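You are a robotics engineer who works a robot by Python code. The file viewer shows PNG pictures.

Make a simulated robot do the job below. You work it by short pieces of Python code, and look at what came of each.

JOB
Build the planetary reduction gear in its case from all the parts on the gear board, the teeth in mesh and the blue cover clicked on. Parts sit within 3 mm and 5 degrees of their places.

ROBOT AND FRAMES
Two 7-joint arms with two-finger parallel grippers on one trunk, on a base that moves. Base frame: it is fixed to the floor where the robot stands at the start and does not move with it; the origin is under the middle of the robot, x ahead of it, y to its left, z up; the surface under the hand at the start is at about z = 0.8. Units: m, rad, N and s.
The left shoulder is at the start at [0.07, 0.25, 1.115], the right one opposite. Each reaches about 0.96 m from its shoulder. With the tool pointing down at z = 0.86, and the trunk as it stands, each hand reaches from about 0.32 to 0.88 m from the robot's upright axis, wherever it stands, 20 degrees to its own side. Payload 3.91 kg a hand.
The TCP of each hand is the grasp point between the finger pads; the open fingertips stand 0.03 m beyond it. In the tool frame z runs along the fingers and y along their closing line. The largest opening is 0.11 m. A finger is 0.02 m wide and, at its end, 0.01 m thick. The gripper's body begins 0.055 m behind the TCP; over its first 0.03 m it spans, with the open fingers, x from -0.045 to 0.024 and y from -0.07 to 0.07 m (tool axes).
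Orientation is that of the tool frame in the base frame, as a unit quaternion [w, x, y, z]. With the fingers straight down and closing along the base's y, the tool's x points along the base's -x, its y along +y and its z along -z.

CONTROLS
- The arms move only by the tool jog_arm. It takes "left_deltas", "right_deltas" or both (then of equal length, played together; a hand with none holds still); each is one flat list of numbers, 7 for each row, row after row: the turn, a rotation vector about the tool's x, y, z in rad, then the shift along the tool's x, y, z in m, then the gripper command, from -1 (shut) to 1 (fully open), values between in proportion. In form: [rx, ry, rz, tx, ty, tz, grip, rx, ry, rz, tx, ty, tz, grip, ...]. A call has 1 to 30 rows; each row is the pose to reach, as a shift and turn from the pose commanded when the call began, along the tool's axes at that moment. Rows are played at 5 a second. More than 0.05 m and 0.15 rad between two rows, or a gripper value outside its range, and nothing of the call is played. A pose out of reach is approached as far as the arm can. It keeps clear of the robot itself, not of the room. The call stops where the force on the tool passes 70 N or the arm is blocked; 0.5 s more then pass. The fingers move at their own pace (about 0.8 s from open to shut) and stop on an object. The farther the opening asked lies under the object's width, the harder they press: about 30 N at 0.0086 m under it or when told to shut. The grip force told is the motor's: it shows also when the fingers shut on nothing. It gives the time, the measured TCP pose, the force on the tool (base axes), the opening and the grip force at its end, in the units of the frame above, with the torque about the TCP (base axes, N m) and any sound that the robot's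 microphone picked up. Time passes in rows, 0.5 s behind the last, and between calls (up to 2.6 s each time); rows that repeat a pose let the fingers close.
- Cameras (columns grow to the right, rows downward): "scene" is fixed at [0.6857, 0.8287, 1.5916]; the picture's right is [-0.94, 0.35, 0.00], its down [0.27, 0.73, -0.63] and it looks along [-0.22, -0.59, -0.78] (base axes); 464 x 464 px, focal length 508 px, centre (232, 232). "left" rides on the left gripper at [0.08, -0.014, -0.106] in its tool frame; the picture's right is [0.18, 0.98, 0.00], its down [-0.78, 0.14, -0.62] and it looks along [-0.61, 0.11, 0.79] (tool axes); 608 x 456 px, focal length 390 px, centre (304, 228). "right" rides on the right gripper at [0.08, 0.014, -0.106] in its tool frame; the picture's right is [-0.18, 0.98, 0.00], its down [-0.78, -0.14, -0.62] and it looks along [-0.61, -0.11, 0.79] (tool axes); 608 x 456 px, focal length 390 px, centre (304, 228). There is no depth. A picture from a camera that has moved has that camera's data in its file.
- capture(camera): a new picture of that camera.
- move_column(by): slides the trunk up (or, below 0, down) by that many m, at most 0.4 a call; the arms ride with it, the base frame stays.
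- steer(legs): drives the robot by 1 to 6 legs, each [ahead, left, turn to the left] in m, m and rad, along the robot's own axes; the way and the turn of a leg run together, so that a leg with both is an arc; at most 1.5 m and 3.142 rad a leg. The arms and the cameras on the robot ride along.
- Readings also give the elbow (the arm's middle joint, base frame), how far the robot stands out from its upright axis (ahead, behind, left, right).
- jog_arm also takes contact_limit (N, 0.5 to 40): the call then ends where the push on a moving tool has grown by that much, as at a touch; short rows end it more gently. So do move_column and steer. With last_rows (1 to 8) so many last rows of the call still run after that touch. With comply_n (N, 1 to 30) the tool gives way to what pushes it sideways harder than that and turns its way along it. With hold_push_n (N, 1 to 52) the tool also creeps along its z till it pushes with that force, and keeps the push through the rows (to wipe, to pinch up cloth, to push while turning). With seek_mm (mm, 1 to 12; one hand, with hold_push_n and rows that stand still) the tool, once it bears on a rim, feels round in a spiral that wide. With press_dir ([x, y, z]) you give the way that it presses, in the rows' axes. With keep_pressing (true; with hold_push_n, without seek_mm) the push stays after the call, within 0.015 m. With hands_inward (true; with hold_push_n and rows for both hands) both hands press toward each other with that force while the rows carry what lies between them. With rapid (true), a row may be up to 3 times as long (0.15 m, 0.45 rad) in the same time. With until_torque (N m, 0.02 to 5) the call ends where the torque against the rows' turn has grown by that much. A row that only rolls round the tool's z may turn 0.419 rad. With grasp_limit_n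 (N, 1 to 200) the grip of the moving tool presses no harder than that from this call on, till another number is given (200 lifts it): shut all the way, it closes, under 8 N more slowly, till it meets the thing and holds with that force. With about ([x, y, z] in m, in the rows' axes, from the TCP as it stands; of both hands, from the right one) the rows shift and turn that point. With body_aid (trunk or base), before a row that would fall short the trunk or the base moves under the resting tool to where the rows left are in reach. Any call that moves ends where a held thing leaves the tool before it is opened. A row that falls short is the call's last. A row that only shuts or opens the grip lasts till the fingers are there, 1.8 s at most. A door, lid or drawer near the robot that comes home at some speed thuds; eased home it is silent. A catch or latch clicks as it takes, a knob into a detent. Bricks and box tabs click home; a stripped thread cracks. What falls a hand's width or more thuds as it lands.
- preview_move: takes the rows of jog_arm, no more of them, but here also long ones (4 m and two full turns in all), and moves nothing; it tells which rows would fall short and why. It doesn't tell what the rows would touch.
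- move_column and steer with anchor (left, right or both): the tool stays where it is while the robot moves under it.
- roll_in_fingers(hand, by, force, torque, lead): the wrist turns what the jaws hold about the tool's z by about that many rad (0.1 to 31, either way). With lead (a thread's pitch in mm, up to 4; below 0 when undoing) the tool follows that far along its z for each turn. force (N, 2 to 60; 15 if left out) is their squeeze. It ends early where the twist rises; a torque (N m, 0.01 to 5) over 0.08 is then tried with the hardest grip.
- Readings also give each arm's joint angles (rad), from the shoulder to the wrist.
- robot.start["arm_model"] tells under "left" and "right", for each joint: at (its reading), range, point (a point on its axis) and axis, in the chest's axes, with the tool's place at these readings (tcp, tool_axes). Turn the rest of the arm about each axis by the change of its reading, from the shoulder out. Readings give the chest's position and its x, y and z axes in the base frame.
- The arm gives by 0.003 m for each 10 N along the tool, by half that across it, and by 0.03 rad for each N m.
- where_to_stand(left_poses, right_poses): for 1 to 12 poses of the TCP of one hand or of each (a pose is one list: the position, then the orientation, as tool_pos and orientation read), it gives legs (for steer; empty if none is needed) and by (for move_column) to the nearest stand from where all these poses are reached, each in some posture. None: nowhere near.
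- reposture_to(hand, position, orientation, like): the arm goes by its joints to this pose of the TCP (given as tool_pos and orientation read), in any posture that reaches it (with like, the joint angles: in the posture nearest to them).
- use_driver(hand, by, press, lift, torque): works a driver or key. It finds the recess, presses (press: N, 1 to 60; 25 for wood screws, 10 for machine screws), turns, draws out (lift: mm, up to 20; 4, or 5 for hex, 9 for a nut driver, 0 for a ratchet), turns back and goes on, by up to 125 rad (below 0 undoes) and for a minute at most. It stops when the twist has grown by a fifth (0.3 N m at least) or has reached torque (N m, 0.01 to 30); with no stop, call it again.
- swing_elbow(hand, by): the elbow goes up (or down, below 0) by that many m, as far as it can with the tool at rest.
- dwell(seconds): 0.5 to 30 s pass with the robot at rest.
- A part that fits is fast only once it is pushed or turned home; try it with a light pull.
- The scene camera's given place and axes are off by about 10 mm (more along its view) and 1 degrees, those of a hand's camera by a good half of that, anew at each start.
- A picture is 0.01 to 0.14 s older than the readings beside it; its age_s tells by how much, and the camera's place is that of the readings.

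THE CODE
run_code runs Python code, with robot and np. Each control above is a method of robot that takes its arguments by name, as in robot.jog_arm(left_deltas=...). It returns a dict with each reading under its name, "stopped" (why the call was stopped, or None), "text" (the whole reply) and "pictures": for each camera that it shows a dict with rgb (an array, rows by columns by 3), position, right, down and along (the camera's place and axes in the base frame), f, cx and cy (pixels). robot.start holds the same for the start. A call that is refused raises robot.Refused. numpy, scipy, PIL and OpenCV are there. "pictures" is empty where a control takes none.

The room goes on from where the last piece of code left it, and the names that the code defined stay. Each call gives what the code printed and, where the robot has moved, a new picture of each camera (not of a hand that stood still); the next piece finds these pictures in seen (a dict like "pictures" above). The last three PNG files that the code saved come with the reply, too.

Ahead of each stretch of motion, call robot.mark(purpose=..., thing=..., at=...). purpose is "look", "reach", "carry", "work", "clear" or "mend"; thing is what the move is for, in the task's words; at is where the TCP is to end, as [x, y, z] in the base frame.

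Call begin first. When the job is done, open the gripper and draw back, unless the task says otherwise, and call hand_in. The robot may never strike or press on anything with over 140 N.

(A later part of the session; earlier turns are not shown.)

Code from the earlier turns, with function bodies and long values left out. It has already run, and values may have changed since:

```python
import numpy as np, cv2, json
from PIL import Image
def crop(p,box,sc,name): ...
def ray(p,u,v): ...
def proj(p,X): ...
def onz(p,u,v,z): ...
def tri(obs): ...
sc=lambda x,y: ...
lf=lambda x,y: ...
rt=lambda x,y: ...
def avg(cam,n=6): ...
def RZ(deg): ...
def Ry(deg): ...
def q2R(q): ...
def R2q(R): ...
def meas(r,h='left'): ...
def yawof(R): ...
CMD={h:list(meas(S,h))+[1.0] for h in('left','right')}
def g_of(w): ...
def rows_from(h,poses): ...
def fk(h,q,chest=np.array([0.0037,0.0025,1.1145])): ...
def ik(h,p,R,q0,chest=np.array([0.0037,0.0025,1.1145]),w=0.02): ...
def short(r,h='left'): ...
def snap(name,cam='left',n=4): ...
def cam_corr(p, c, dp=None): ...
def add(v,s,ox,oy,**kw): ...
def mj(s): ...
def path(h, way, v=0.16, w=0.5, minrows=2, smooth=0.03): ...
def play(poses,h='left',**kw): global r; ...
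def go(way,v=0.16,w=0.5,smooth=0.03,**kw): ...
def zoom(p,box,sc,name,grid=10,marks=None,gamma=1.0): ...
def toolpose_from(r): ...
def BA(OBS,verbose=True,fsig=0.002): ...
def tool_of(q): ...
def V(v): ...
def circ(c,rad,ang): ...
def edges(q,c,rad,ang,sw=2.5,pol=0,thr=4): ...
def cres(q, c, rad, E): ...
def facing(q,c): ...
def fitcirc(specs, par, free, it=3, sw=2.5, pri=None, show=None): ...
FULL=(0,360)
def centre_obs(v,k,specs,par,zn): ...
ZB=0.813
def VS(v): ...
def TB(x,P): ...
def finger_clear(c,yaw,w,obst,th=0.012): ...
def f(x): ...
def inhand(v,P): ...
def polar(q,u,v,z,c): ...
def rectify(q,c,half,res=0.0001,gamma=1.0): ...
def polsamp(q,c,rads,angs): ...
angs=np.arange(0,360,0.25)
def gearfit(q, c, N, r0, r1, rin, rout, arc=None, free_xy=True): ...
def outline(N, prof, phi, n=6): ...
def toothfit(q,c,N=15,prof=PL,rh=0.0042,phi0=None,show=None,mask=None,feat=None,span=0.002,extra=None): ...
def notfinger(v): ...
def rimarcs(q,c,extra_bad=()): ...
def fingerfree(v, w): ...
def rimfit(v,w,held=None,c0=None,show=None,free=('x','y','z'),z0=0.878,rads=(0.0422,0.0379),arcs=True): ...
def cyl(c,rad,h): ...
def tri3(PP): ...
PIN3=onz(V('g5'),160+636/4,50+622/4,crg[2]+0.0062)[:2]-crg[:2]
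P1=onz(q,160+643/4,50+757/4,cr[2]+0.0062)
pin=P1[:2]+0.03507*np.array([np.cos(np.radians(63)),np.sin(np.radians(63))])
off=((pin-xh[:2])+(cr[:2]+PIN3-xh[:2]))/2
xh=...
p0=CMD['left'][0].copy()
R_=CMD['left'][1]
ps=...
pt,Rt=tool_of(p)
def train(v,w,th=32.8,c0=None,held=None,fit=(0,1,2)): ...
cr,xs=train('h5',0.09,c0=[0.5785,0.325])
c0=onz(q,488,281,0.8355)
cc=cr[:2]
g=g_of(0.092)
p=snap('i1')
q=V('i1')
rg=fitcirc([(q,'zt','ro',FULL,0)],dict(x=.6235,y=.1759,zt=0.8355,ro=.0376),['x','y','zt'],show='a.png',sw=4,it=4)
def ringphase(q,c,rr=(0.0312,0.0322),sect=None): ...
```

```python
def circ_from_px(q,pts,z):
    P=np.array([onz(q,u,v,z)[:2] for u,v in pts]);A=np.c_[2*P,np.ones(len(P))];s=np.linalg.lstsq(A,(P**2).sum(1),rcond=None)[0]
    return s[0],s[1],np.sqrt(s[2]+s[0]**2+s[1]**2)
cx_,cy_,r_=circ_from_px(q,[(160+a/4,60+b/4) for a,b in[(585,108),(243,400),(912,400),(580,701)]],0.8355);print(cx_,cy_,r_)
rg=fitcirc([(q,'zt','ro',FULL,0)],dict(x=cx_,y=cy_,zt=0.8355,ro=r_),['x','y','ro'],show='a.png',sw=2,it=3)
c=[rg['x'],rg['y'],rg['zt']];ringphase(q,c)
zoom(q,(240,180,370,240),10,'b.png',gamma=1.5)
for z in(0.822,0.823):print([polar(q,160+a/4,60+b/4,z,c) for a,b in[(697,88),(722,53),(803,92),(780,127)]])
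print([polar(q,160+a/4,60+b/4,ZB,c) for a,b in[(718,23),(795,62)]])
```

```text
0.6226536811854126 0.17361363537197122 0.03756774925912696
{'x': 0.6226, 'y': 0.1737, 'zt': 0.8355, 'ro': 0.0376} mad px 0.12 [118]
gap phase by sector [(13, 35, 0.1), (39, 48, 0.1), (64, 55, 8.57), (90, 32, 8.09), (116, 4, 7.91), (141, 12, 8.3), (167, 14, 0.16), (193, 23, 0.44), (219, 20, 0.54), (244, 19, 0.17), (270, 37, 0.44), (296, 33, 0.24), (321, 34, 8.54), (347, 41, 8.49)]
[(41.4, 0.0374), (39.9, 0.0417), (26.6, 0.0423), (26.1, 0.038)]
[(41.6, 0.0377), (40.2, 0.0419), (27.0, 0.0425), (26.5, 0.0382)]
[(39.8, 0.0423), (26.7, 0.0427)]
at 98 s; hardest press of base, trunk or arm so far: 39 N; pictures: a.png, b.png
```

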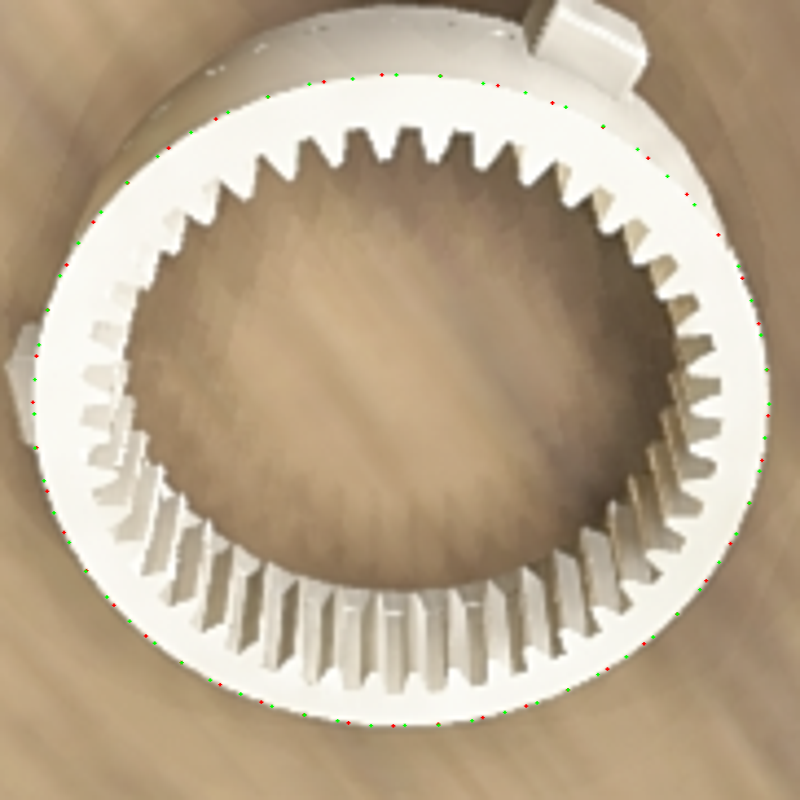

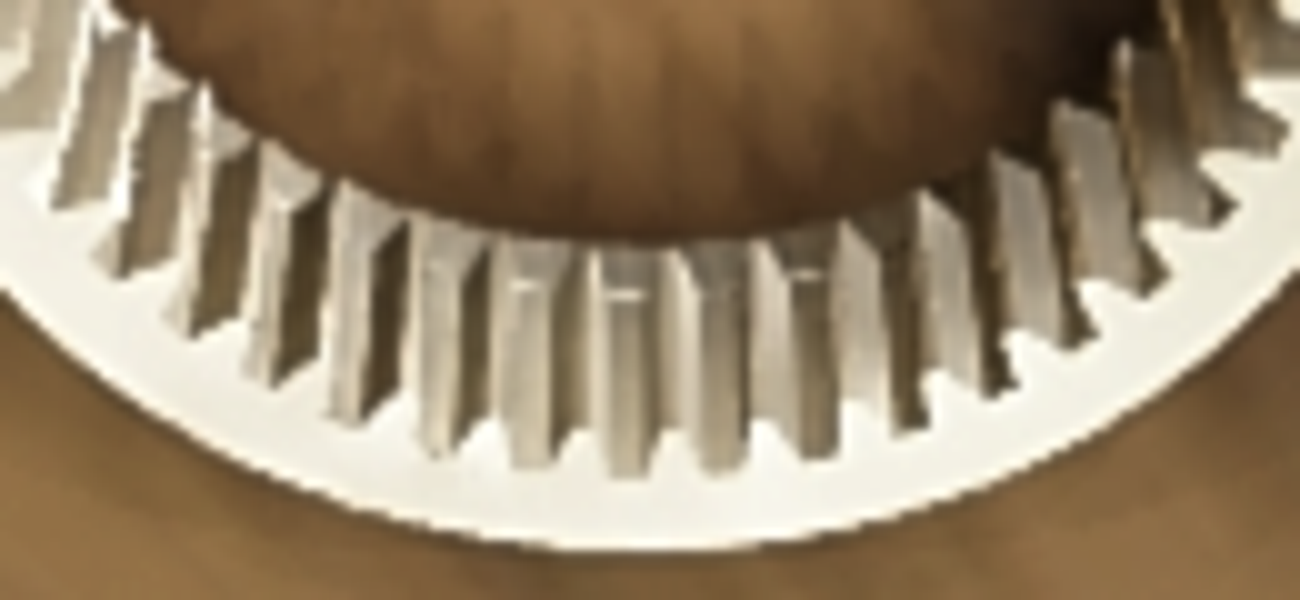

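```python
pg=np.array([0.6225,0.1743,0.8565]);R_=Ry(-129)
ps=path('left',[(pg,R_,g_of(0.086))],v=0.06)
ps+=[(pg,R_,-1.0)]
play(ps)
p=snap('i2');pt,Rt=tool_of(p);print(pt.round(4));zoom(p,(160,70,460,320),4,'b.png',gamma=1.3)
def ringfit(v,zt,c0,show=None,free=('x','y')):
    q=V(v);P=dict(x=c0[0],y=c0[1],zt=zt,ro=.0376)
    for sw in(7,2.5):
        P=fitcirc([(q,'zt','ro',[(-70,70),(125,245)],0)],P,list(free),show=show if sw<3 else None,sw=sw,it=3)
    return np.array([P['x'],P['y'],P['zt']])
rc=ringfit('i2',pt[2]-0.021,pt,'a.png');print(inhand('i2',rc).round(4),yawof(Rt))
ringphase(V('i2'),rc);
```

```text
t 99.8 stop: None pos [0.6234 0.1733 0.856 ] yaw -129.2 tilt [ 0.002 -0.004] F [0.4, -1.4, 0.9] M [0.03, -0.05, -0.01] w 0.0746 gf 30.3
   | left joints allow a turn about the tool's z of: [1.571, -4.189]
   | hardest press of base, trunk or arm so far: 39 N
   | stops so far: 1
   cmd-meas mm [-0.9  1.   0.5]
[0.6238 0.1734 0.8552]
{'x': 0.623, 'y': 0.1729, 'zt': 0.8342, 'ro': 0.0376} mad px 0.08 [85]
{'x': 0.623, 'y': 0.1729, 'zt': 0.8342, 'ro': 0.0376} mad px 0.12 [84]
[-0.0009 -0.0004  0.021 ] -129.1551954675156
gap phase by sector [(13, 38, 0.12), (39, 50, 0.11), (64, 56, 0.06), (90, 34, 8.29), (116, 10, 8.29), (141, 9, 7.99), (167, 18, 8.41), (193, 23, 0.51), (219, 20, 0.45), (244, 20, 0.42), (270, 32, 0.37), (296, 36, 0.11), (321, 28, 8.55), (347, 42, 8.49)]
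at 100 s; hardest press of base, trunk or arm so far: 39 N; pictures: scene, left, b.png, a.png
```

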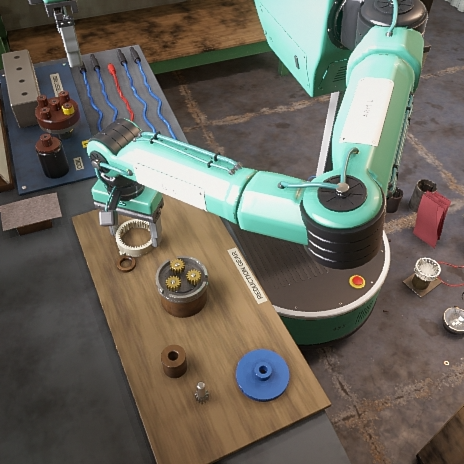

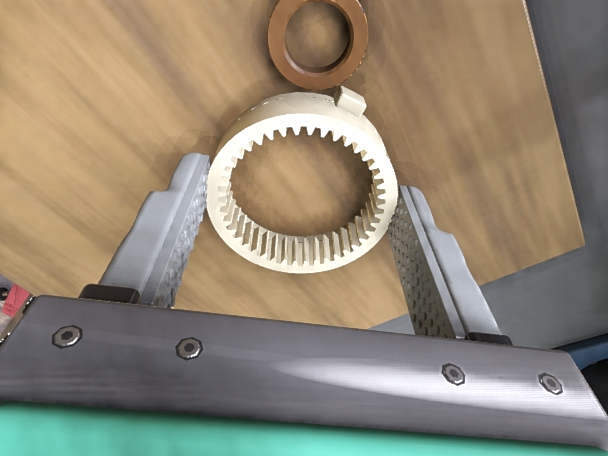

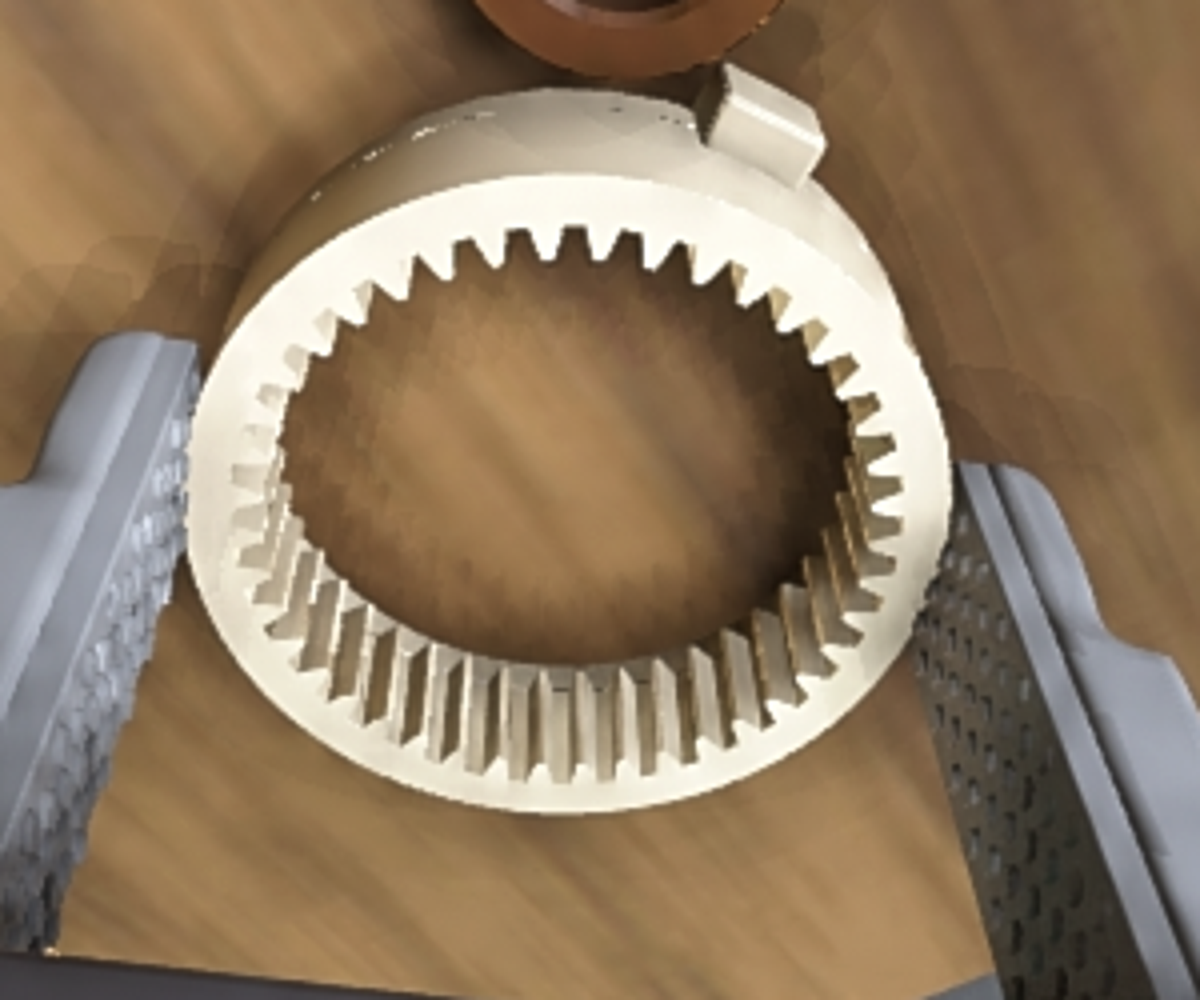

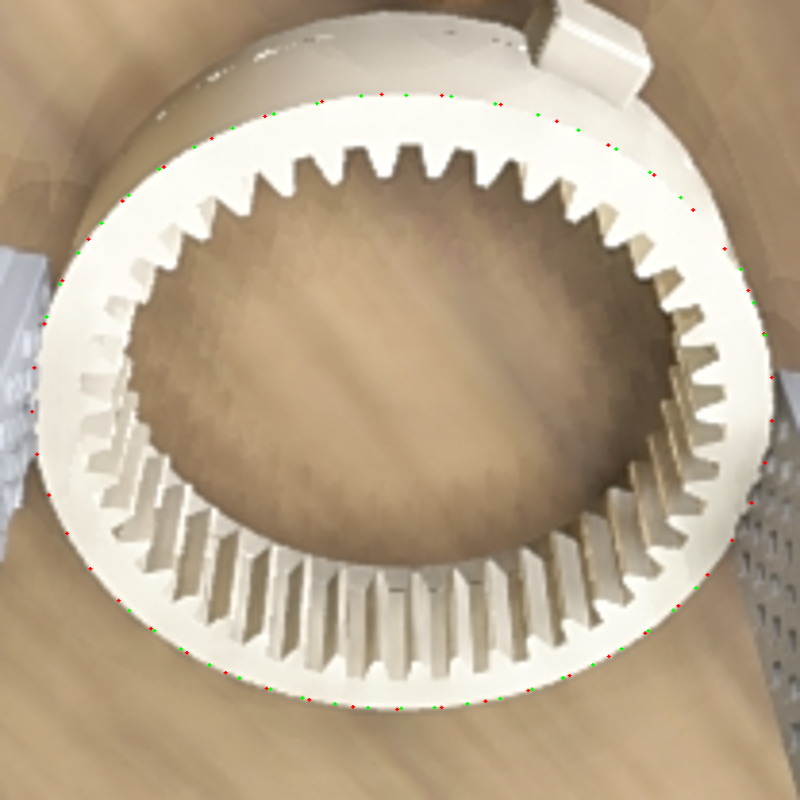

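```python
robot.mark(purpose='carry',thing='ring gear',at=[0.5797,0.3255,0.9115])
R_=Ry(-131.3)
go([((0.6222,0.1738,0.905),Ry(-129),-1),((0.614,0.205,0.955),Ry(-129.5),-1),((0.583,0.312,0.96),R_,-1),((0.5797,0.3255,0.95),R_,-1),((0.5797,0.3255,0.933),R_,-1)],v=0.09,smooth=0.015)
p=snap('i3');pt,Rt=tool_of(p);print(pt.round(4));zoom(p,(160,50,460,300),4,'b.png',gamma=1.1)
rc=ringfit('i3',pt[2]-0.021,pt);print(inhand('i3',rc).round(4),yawof(Rt))
ringphase(V('i3'),rc);
```

```text
t 103.8 stop: None pos [0.5807 0.3248 0.9326] yaw -131.3 tilt [ 0.006 -0.004] F [0.6, -0.7, -0.6] M [0.0, 0.02, 0.01] w 0.0746 gf 29.8
   | left joints allow a turn about the tool's z of: [1.222, -4.538]
   | hardest press of base, trunk or arm so far: 39 N
   | stops so far: 1
   cmd-meas mm [-1.   0.7  0.4]
[0.5805 0.3268 0.9325]
{'x': 0.5798, 'y': 0.3263, 'zt': 0.9115, 'ro': 0.0376} mad px 0.09 [75]
{'x': 0.5798, 'y': 0.3263, 'zt': 0.9115, 'ro': 0.0376} mad px 0.12 [74]
[-0.0008 -0.0004  0.021 ] -131.3326641915285
gap phase by sector [(13, 45, 6.34), (39, 49, 6.57), (64, 60, 6.49), (90, 31, 5.69), (116, 5, 6.06), (141, 8, 6.25), (167, 25, 6.58), (193, 27, 6.97), (219, 20, 6.68), (244, 34, 6.62), (270, 42, 6.74), (296, 35, 6.41), (321, 27, 6.1), (347, 47, 6.2)]
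at 104 s; hardest press of base, trunk or arm so far: 39 N; pictures: scene, left, b.png
```

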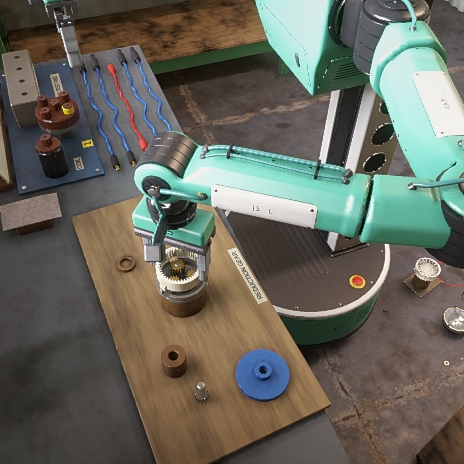

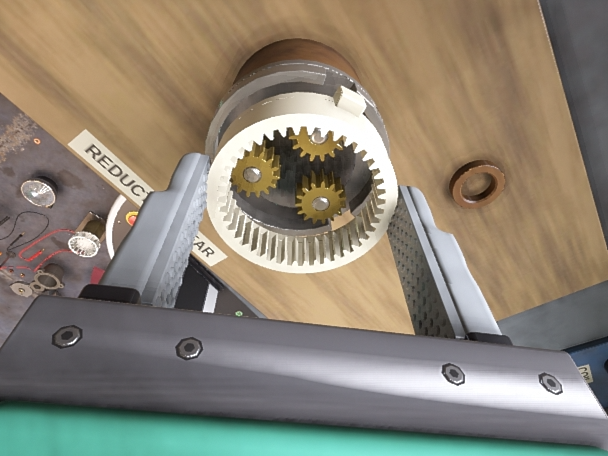

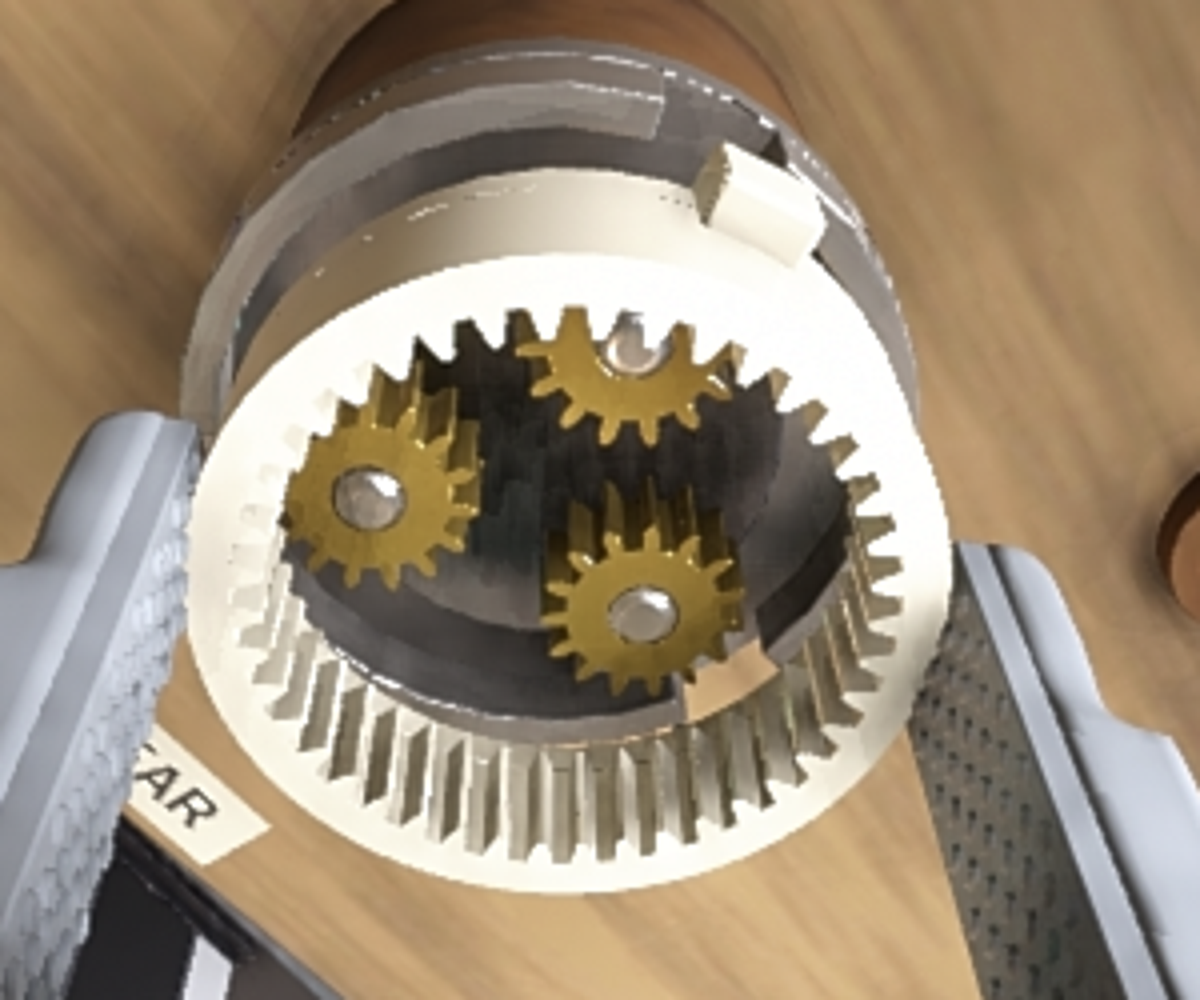

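```python
def inside_ring(q,rc,c):
    # mask: planet outline points seen through the ring's opening
    def m(P):
        Pw=np.c_[P+c[:2],np.full(len(P),c[2])];o=q['position'];t=(rc[2]-o[2])/(Pw[:,2]-o[2]);H=o+(Pw-o)*t[:,None]
        return (np.hypot(H[:,0]-rc[0],H[:,1]-rc[1])<0.0295)*1.0
    return m
def planets_in_ring(v,rc,zp,pxs=None,th=31.8,cc=None):
    q=V(v);xs=[];ims=[]
    for k in range(3):
        a=np.radians(th+120*k);c=np.array([cc[0]+0.02025*np.cos(a),cc[1]+0.02025*np.sin(a),zp])
        x,im=toothfit(q,c,span=0.0015,mask=inside_ring(q,rc,c),show=True);xs.append(x);ims.append(cv2.resize(im,(480,480)))
    Image.fromarray(np.hstack(ims)).save('a.png')
    m,a=tri3(xs);return xs,m
q=V('i3')
xs,m=planets_in_ring('i3',rc,0.8855,cc=[0.579,0.3255])
uv=[proj(q,[x[0],x[1],0.8855]) for x in xs]
for zp in(0.884,0.885,0.886,0.887):
    m,a=tri3([onz(q,u,v,zp) for u,v in uv]);print(zp,'carrier - ring',((m-rc[:2])*1000).round(2))
cr=rimfit('i3',0.0746,cyl(rc,0.0376,0.0225),c0=[0.579,0.3255],z0=0.879,show='c.png');print((cr-rc)*1000)
```

```text
gear [0.595  0.3376] tooth 9.7 score 0.39
gear [0.5604 0.3367] tooth 7.9 score 0.52
gear [0.5788 0.3068] tooth 7.5 score 0.54
centre [0.5781 0.327 ] r [19.98 20.16 20.25] ang [ 32.  151.4 -87.8]
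centre [0.5776 0.3263] r [20.18 20.36 20.45] ang [ 32.  151.4 -87.8]
0.884 carrier - ring [-2.15 -0.05]
centre [0.5779 0.3268] r [20.05 20.23 20.32] ang [ 32.  151.4 -87.8]
0.885 carrier - ring [-1.85  0.44]
centre [0.5782 0.3273] r [19.91 20.09 20.18] ang [ 32.  151.4 -87.8]
0.886 carrier - ring [-1.54  0.94]
centre [0.5785 0.3278] r [19.78 19.96 20.05] ang [ 32.  151.4 -87.8]
0.887 carrier - ring [-1.24  1.43]
rim [0.5783 0.3269 0.879 ] mad 0.23 [82, 54]
[ -1.43952534   0.57361413 -32.48588626]
at 104 s; hardest press of base, trunk or arm so far: 39 N; pictures: a.png, c.png
```

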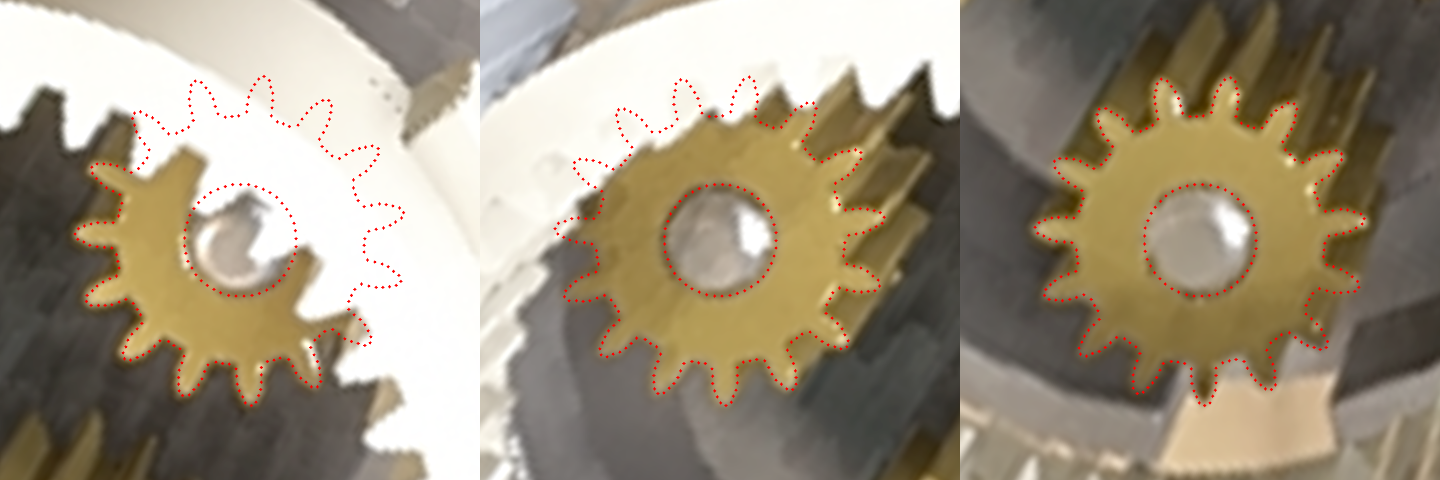

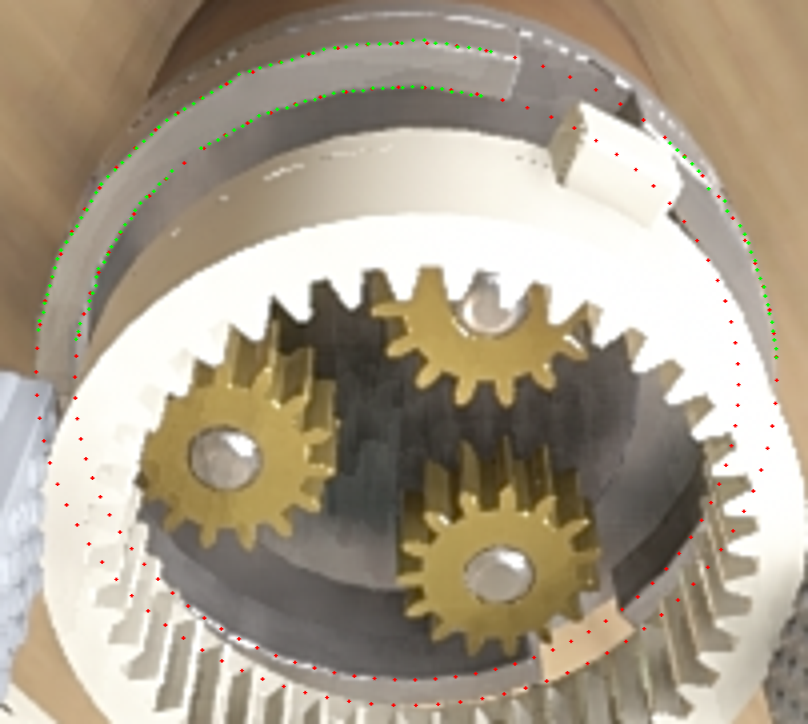

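```python
p1=CMD['left'][0][:2]+[-0.0014,0.0004];R_=Ry(-131.4)
ps=[(np.r_[p1,z],R_,-1) for z in (0.9322,0.931,0.9297,0.9283,0.927)]
play(ps,contact_limit=4)
p=snap('i4');pt,Rt=tool_of(p);print(pt.round(4));zoom(p,(160,50,460,300),4,'b.png',gamma=1.1)
q=V('i4')
rc=ringfit('i4',pt[2]-0.021,pt);print(inhand('i4',rc).round(4),yawof(Rt))
ringphase(q,rc)
xs,m=planets_in_ring('i4',rc,0.885,cc=rc[:2])
uv=[proj(q,[x[0],x[1],0.885]) for x in xs]
for zp in(0.884,0.885,0.886):
    m,a=tri3([onz(q,u,v,zp) for u,v in uv]);print(zp,'carrier - ring',((m-rc[:2])*1000).round(2))
cr=rimfit('i4',0.0746,cyl(rc,0.0376,0.0225),c0=rc[:2],z0=0.879);print((cr-rc)*1000)
```

```text
t 105.1 stop: None pos [0.5794 0.3267 0.9266] yaw -131.3 tilt [ 0.003 -0.003] F [0.7, -0.6, -0.8] M [0.04, -0.01, 0.0] w 0.0746 gf 30.1
   | left joints allow a turn about the tool's z of: [1.222, -4.538]
   | hardest press of base, trunk or arm so far: 39 N
   | stops so far: 1
   cmd-meas mm [-1.1 -0.8  0.4]
[0.5788 0.3257 0.9273]
{'x': 0.5781, 'y': 0.3252, 'zt': 0.9063, 'ro': 0.0376} mad px 0.09 [75]
{'x': 0.578, 'y': 0.3252, 'zt': 0.9063, 'ro': 0.0376} mad px 0.12 [74]
[-0.0008 -0.0004  0.021 ] -131.27586923040627
gap phase by sector [(13, 43, 6.43), (39, 44, 6.45), (64, 58, 6.52), (90, 33, 5.68), (116, 4, 5.99), (141, 8, 6.24), (167, 24, 6.62), (193, 26, 7.12), (219, 20, 6.8), (244, 34, 6.72), (270, 40, 6.84), (296, 35, 6.46), (321, 27, 6.17), (347, 47, 6.28)]
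gear [0.5955 0.3354] tooth 9.8 score 0.41
gear [0.5606 0.3344] tooth 8.1 score 0.63
gear [0.5792 0.3044] tooth 7.6 score 0.55
centre [0.5784 0.3247] r [20.08 20.27 20.33] ang [ 32.  151.5 -87.8]
centre [0.5781 0.3242] r [20.22 20.41 20.47] ang [ 32.  151.5 -87.8]
0.884 carrier - ring [ 0.09 -1.01]
centre [0.5784 0.3247] r [20.08 20.27 20.33] ang [ 32.  151.5 -87.8]
0.885 carrier - ring [ 0.39 -0.49]
centre [0.5787 0.3252] r [19.95 20.13 20.19] ang [ 32.  151.5 -87.8]
0.886 carrier - ring [0.69 0.03]
rim [0.5788 0.3248 0.8785] mad 0.26 [81, 50]
[  0.80003888  -0.36216436 -27.78195533]
at 105 s; hardest press of base, trunk or arm so far: 39 N; pictures: scene, left, b.png, a.png
```

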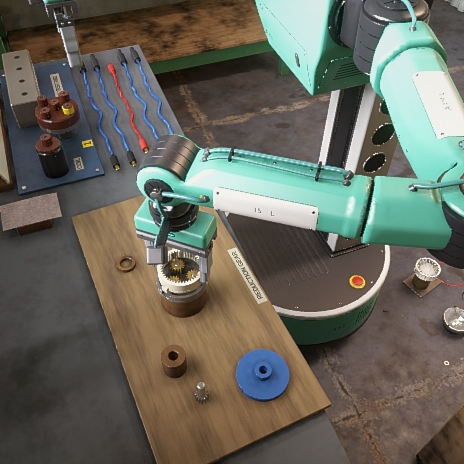

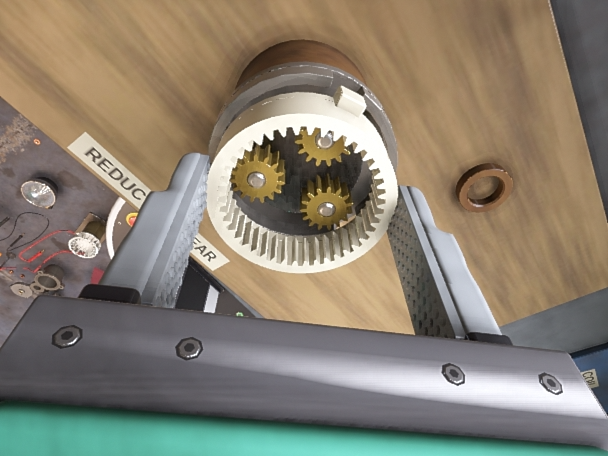

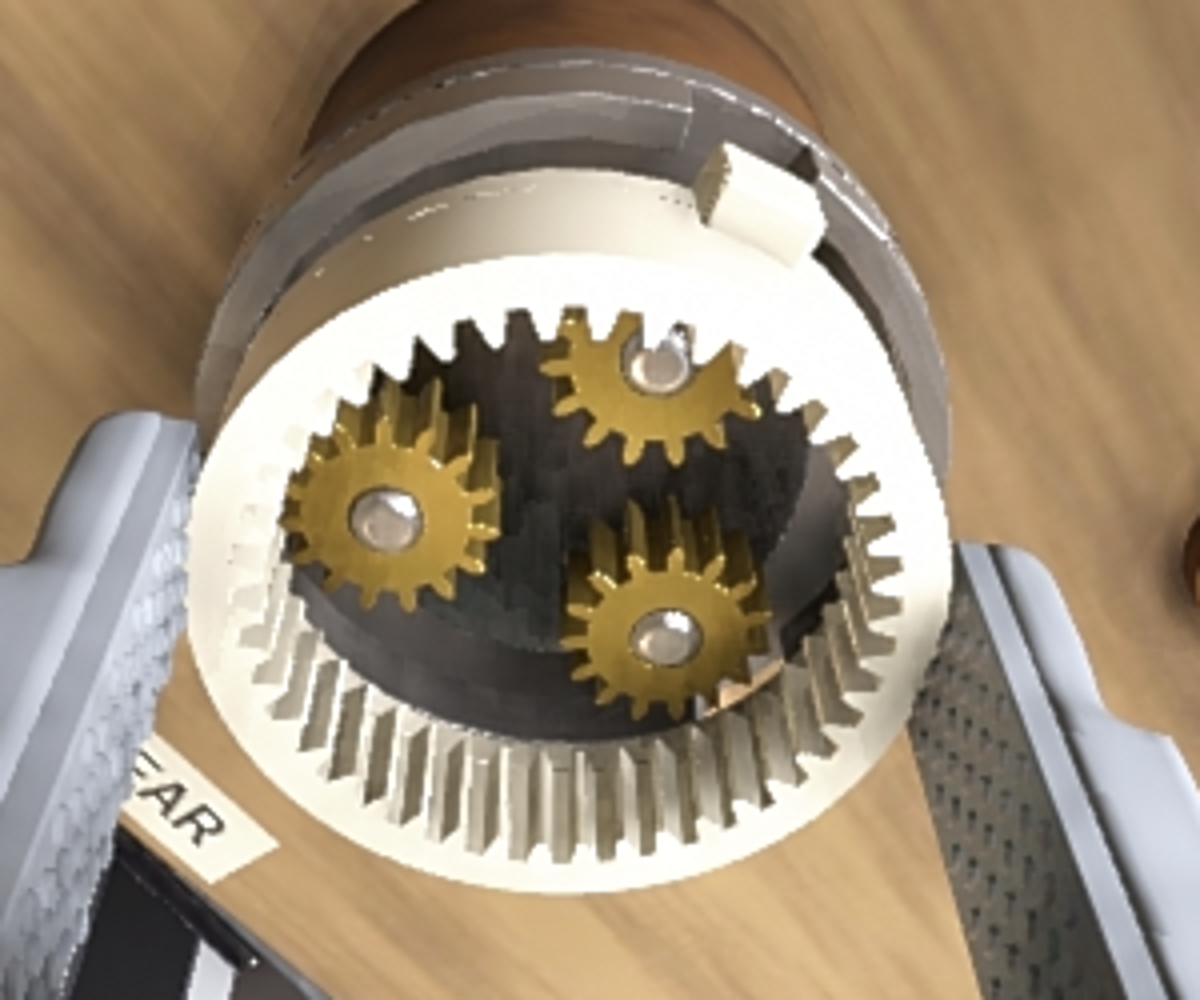

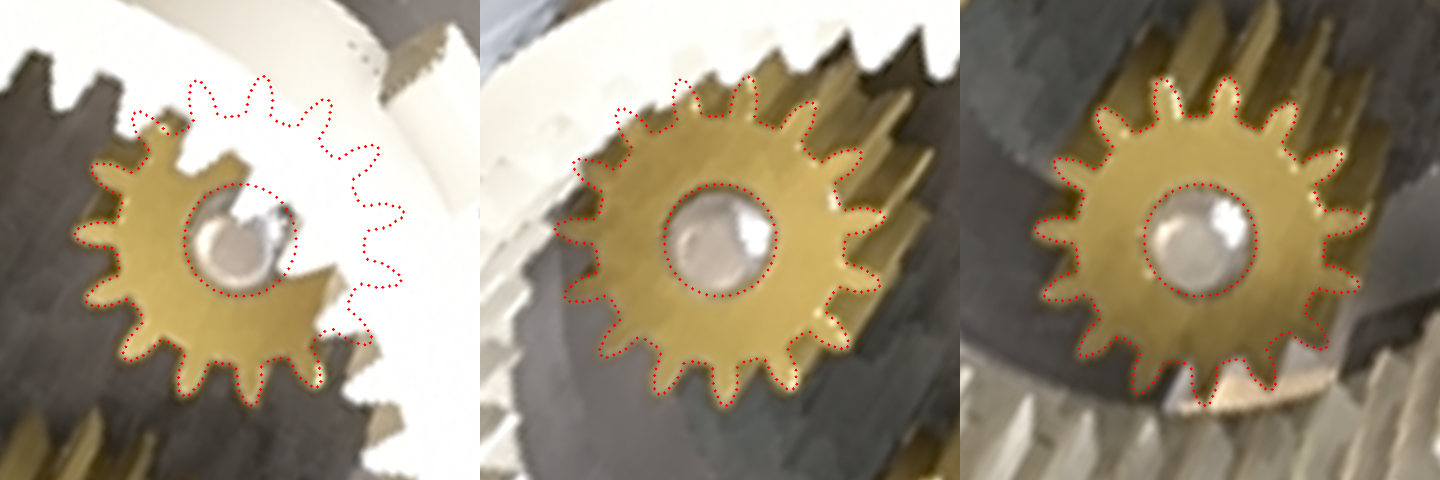

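```python
p1=CMD['left'][0][:2]+[0.0005,-0.0005]
ps=[(np.r_[p1,z],Ry(y),-1) for z,y in ((0.9265,-131.4),(0.9257,-131.4),(0.9248,-131.4),(0.9239,-131.4),(0.923,-131.3),(0.9222,-131.0),(0.9212,-130.7),(0.920,-130.6),(0.9185,-130.5),(0.917,-130.5),(0.9155,-130.5),(0.914,-130.5),(0.9125,-130.5),(0.9113,-130.5))]
play(ps,contact_limit=6)
p=snap('i5');pt,Rt=tool_of(p);print(pt.round(4));zoom(p,(160,50,460,300),4,'b.png',gamma=1.1)
```

```text
t 107.9 stop: stopped in row 11 (left hand): the force on the tool changed by as much as was asked; the commanded pose now lies on the row's line, as far along as the tool got pos [0.5796 0.3255 0.9206] yaw -130.5 tilt [ 0.002 -0.004] F [0.0, -1.0, -0.3] M [-0.03, 0.03, 0.02] w 0.0746 gf 29.6
   | left joints allow a turn about the tool's z of: [1.396, -4.538]
   | hardest press of base, trunk or arm so far: 39 N
   | stops so far: 1
   | stopped in row 11 (left hand): the force on the tool changed by as much as was asked; the commanded pose now lies on the row's line, as far along as the tool got
   cmd-meas mm [0. 0. 0.]
[0.5793 0.3264 0.9201]
at 108 s; hardest press of base, trunk or arm so far: 39 N; pictures: scene, left, b.png
```

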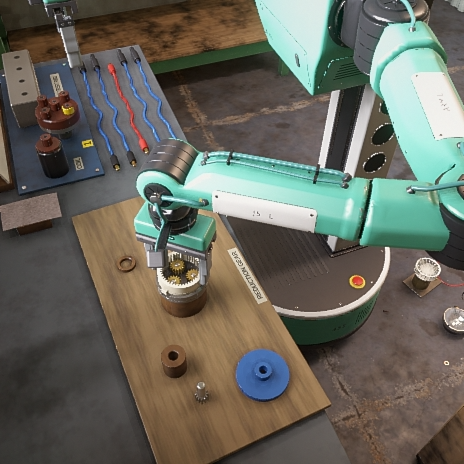

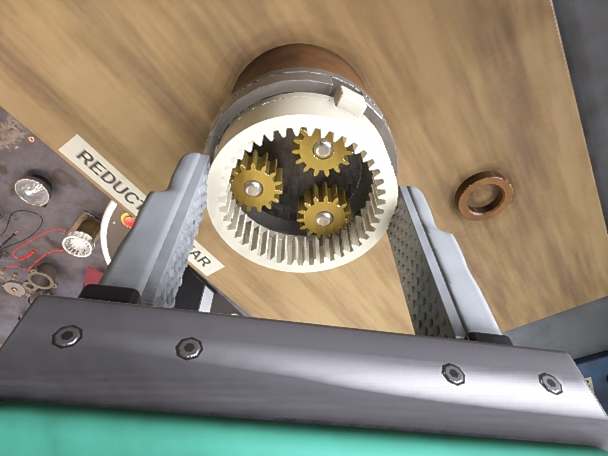

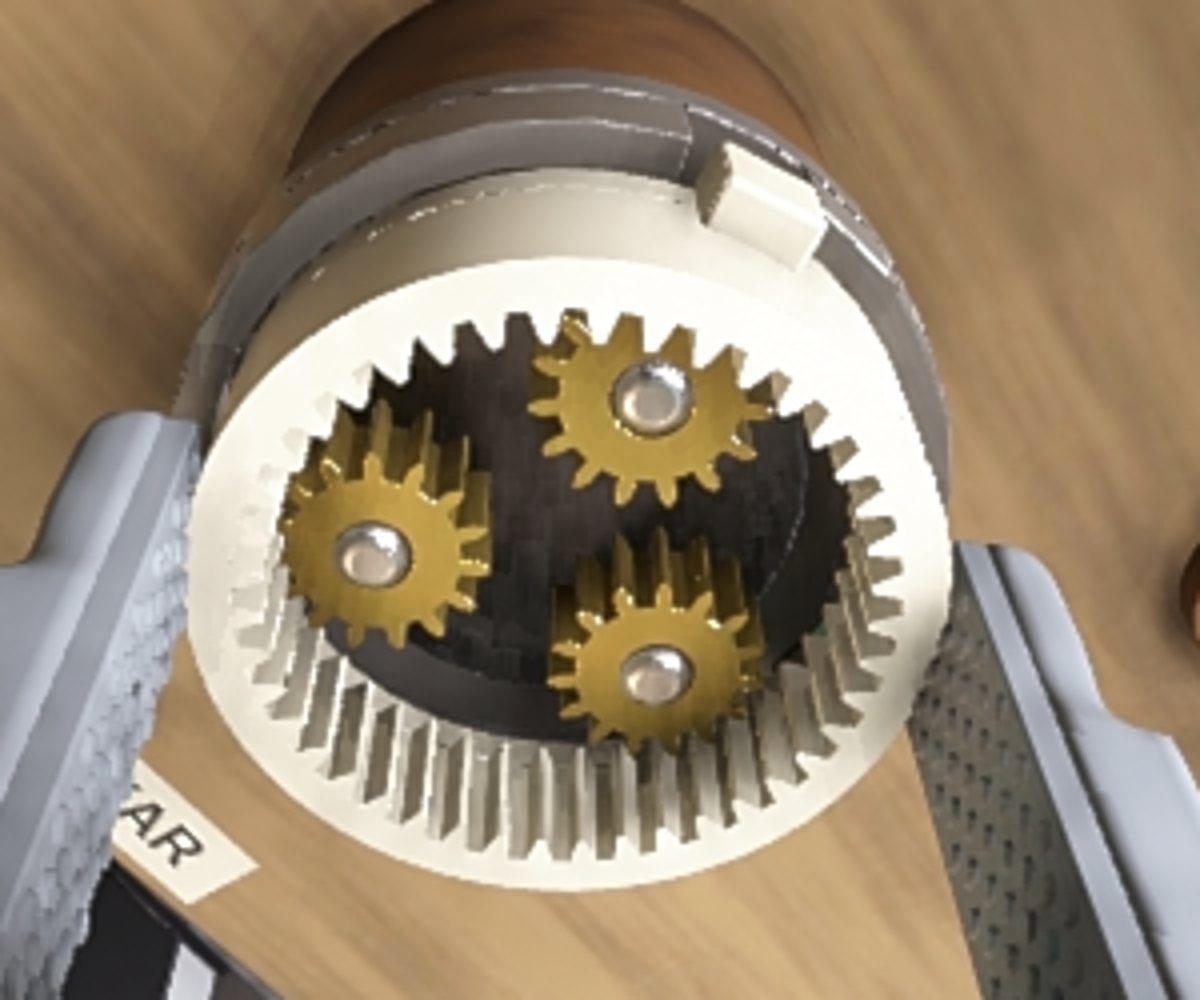

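```python
CMD['left']=[np.r_[p1,0.9203],Ry(-130.5),-1.0]
q=V('i5')
rc=ringfit('i5',pt[2]-0.021,pt);print(inhand('i5',rc).round(4),yawof(Rt))
ringphase(q,rc)
xs,m=planets_in_ring('i5',rc,0.885,cc=rc[:2])
uv=[proj(q,[x[0],x[1],0.885]) for x in xs]
for zp in(0.884,0.885,0.886):
    m,a=tri3([onz(q,u,v,zp) for u,v in uv]);print(zp,'carrier - ring',((m-rc[:2])*1000).round(2))
cr=rimfit('i5',0.0746,cyl(rc,0.0376,0.0225),c0=rc[:2],z0=0.879);print((cr-rc)*1000)
a=zoom(q,(315,65,395,135),9,None,gamma=0.9);b=zoom(q,(290,195,370,265),9,None,gamma=0.7)
Image.fromarray(np.hstack([a,b])).save('b.png')
crop(snap('s4','scene'),(145,240,220,320),10,'c.png')
```

```text
{'x': 0.5785, 'y': 0.3259, 'zt': 0.8991, 'ro': 0.0376} mad px 0.52 [79]
{'x': 0.5786, 'y': 0.3259, 'zt': 0.8991, 'ro': 0.0376} mad px 0.37 [68]
[-0.0007 -0.0003  0.021 ] -130.49148101655646
gap phase by sector [(13, 41, 6.8), (39, 50, 7.18), (64, 53, 7.57), (90, 28, 7.12), (116, 5, 7.08), (141, 8, 6.95), (167, 22, 7.26), (193, 22, 7.59), (219, 19, 7.28), (244, 31, 7.22), (270, 35, 7.47), (296, 33, 7.09), (321, 25, 6.73), (347, 43, 6.66)]
gear [0.5944 0.3362] tooth 10.0 score 0.54
gear [0.5604 0.3351] tooth 8.4 score 0.61
gear [0.5787 0.3059] tooth 10.1 score 0.61
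centre [0.5778 0.3257] r [19.59 19.79 19.85] ang [ 32.4 151.8 -87.4]
centre [0.5775 0.3252] r [19.73 19.93 20.  ] ang [ 32.4 151.8 -87.4]
0.884 carrier - ring [-1.09 -0.74]
centre [0.5778 0.3257] r [19.59 19.79 19.85] ang [ 32.4 151.8 -87.4]
0.885 carrier - ring [-0.77 -0.19]
centre [0.5782 0.3263] r [19.45 19.65 19.71] ang [ 32.4 151.8 -87.4]
0.886 carrier - ring [-0.46  0.36]
rim [0.578  0.3258 0.8776] mad 0.31 [72, 0]
[ -0.63816892  -0.09215027 -21.58051137]
at 108 s; hardest press of base, trunk or arm so far: 39 N; pictures: a.png, b.png, c.png
```

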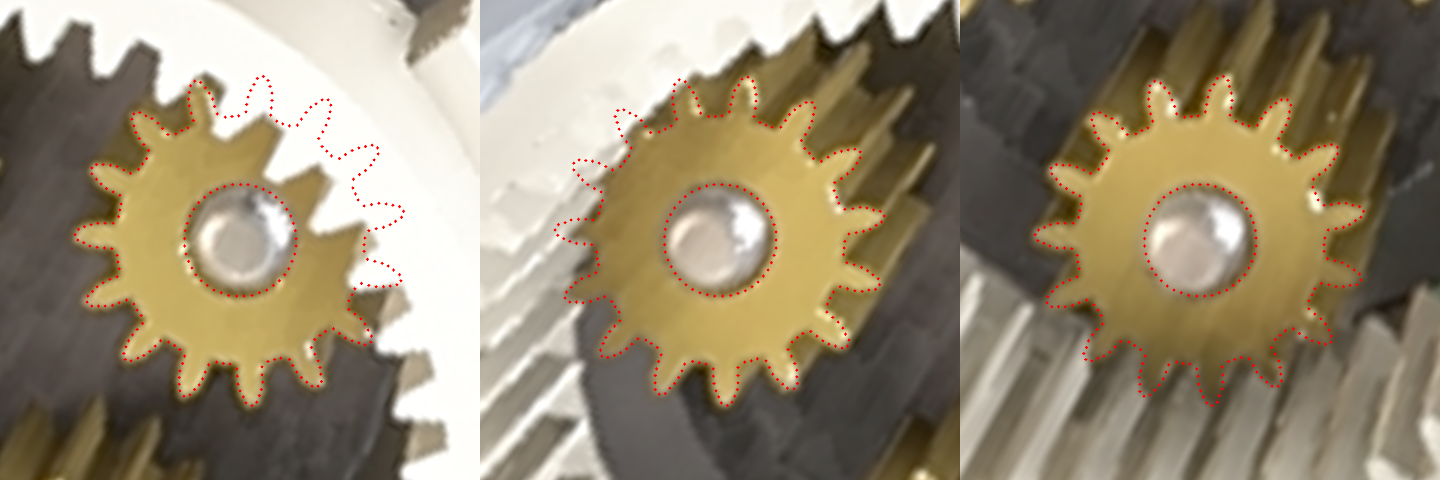

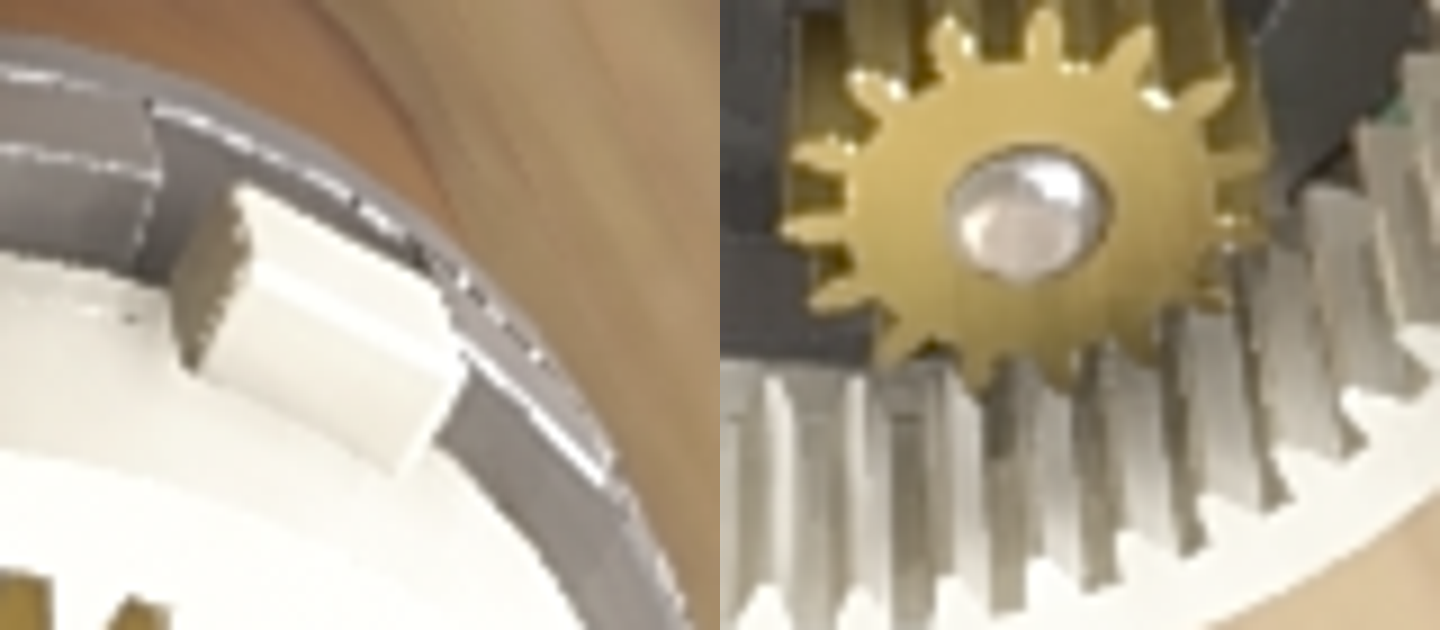

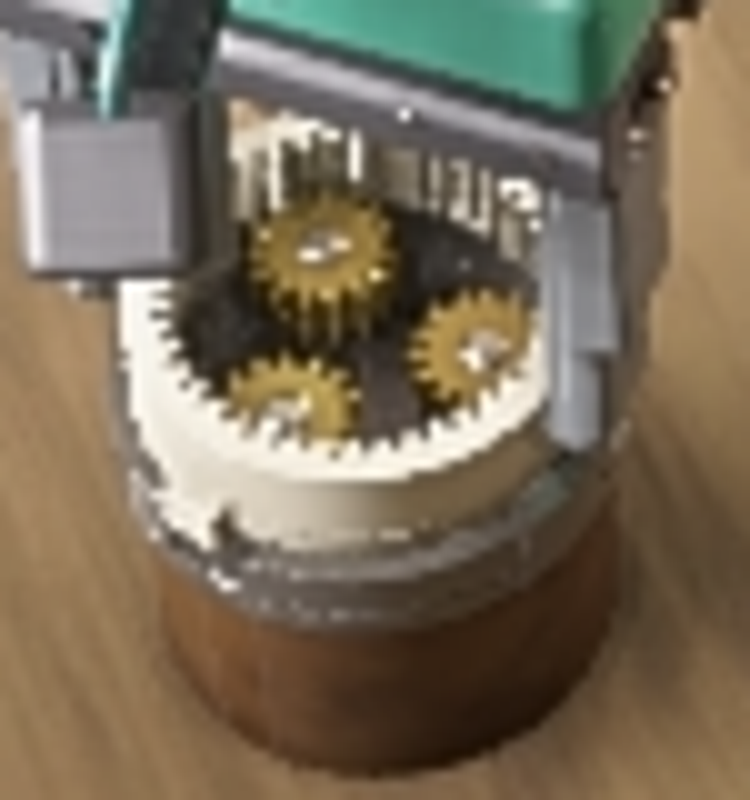

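```python
cc=cr[:2]
for nm,(a,b),z in[('lug bottom L',(243,185),0.8775),('lug bottom R',(442,290),0.8775),('lug top L',(255,262),0.887),('lug top R',(468,370),0.887),('notch top L out',(160,175),0.8776),('notch top L in',(135,270),0.8776),('notch floor L',(150,103),0.8676),('notch floor R',(415,245),0.8676)]:
    print(nm,polar(q,315+a/9,65+b/9,z,cc))
```

```text
lug bottom L (38.4, 0.043)
lug bottom R (25.3, 0.0432)
lug top L (38.9, 0.0429)
lug top R (25.7, 0.0432)
notch top L out (43.0, 0.0422)
notch top L in (42.5, 0.0382)
notch floor L (42.6, 0.0422)
notch floor R (23.8, 0.0421)
at 108 s; hardest press of base, trunk or arm so far: 39 N; pictures: none, as the robot has not moved
```

```python
p1=CMD['left'][0][:2]+[-0.0005,-0.0001]
ps=[(np.r_[p1,z],Ry(y),-1) for z,y in ((0.9206,-129.9),(0.9203,-129.3),(0.9195,-129.2),(0.9183,-129.2),(0.917,-129.2),(0.9155,-129.2),(0.914,-129.2),(0.9125,-129.2),(0.9113,-129.2),(0.9103,-129.2))]
play(ps,contact_limit=8)
p=snap('i6');pt,Rt=tool_of(p);print(pt.round(4));zoom(p,(160,50,460,300),4,'b.png',gamma=1.1)
```

```text
t 110.1 stop: None pos [0.5798 0.327  0.9113] yaw -129.2 tilt [-0.002 -0.005] F [0.7, 0.0, 2.6] M [-0.05, 0.06, 0.0] w 0.0746 gf 29.9
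   | left joints allow a turn about the tool's z of: [1.396, -4.538]
   | hardest press of base, trunk or arm so far: 39 N
   | stops so far: 1
   cmd-meas mm [-1.5 -1.7 -1. ]
[0.5798 0.3262 0.9131]
at 110 s; hardest press of base, trunk or arm so far: 39 N; pictures: scene, left, b.png
```

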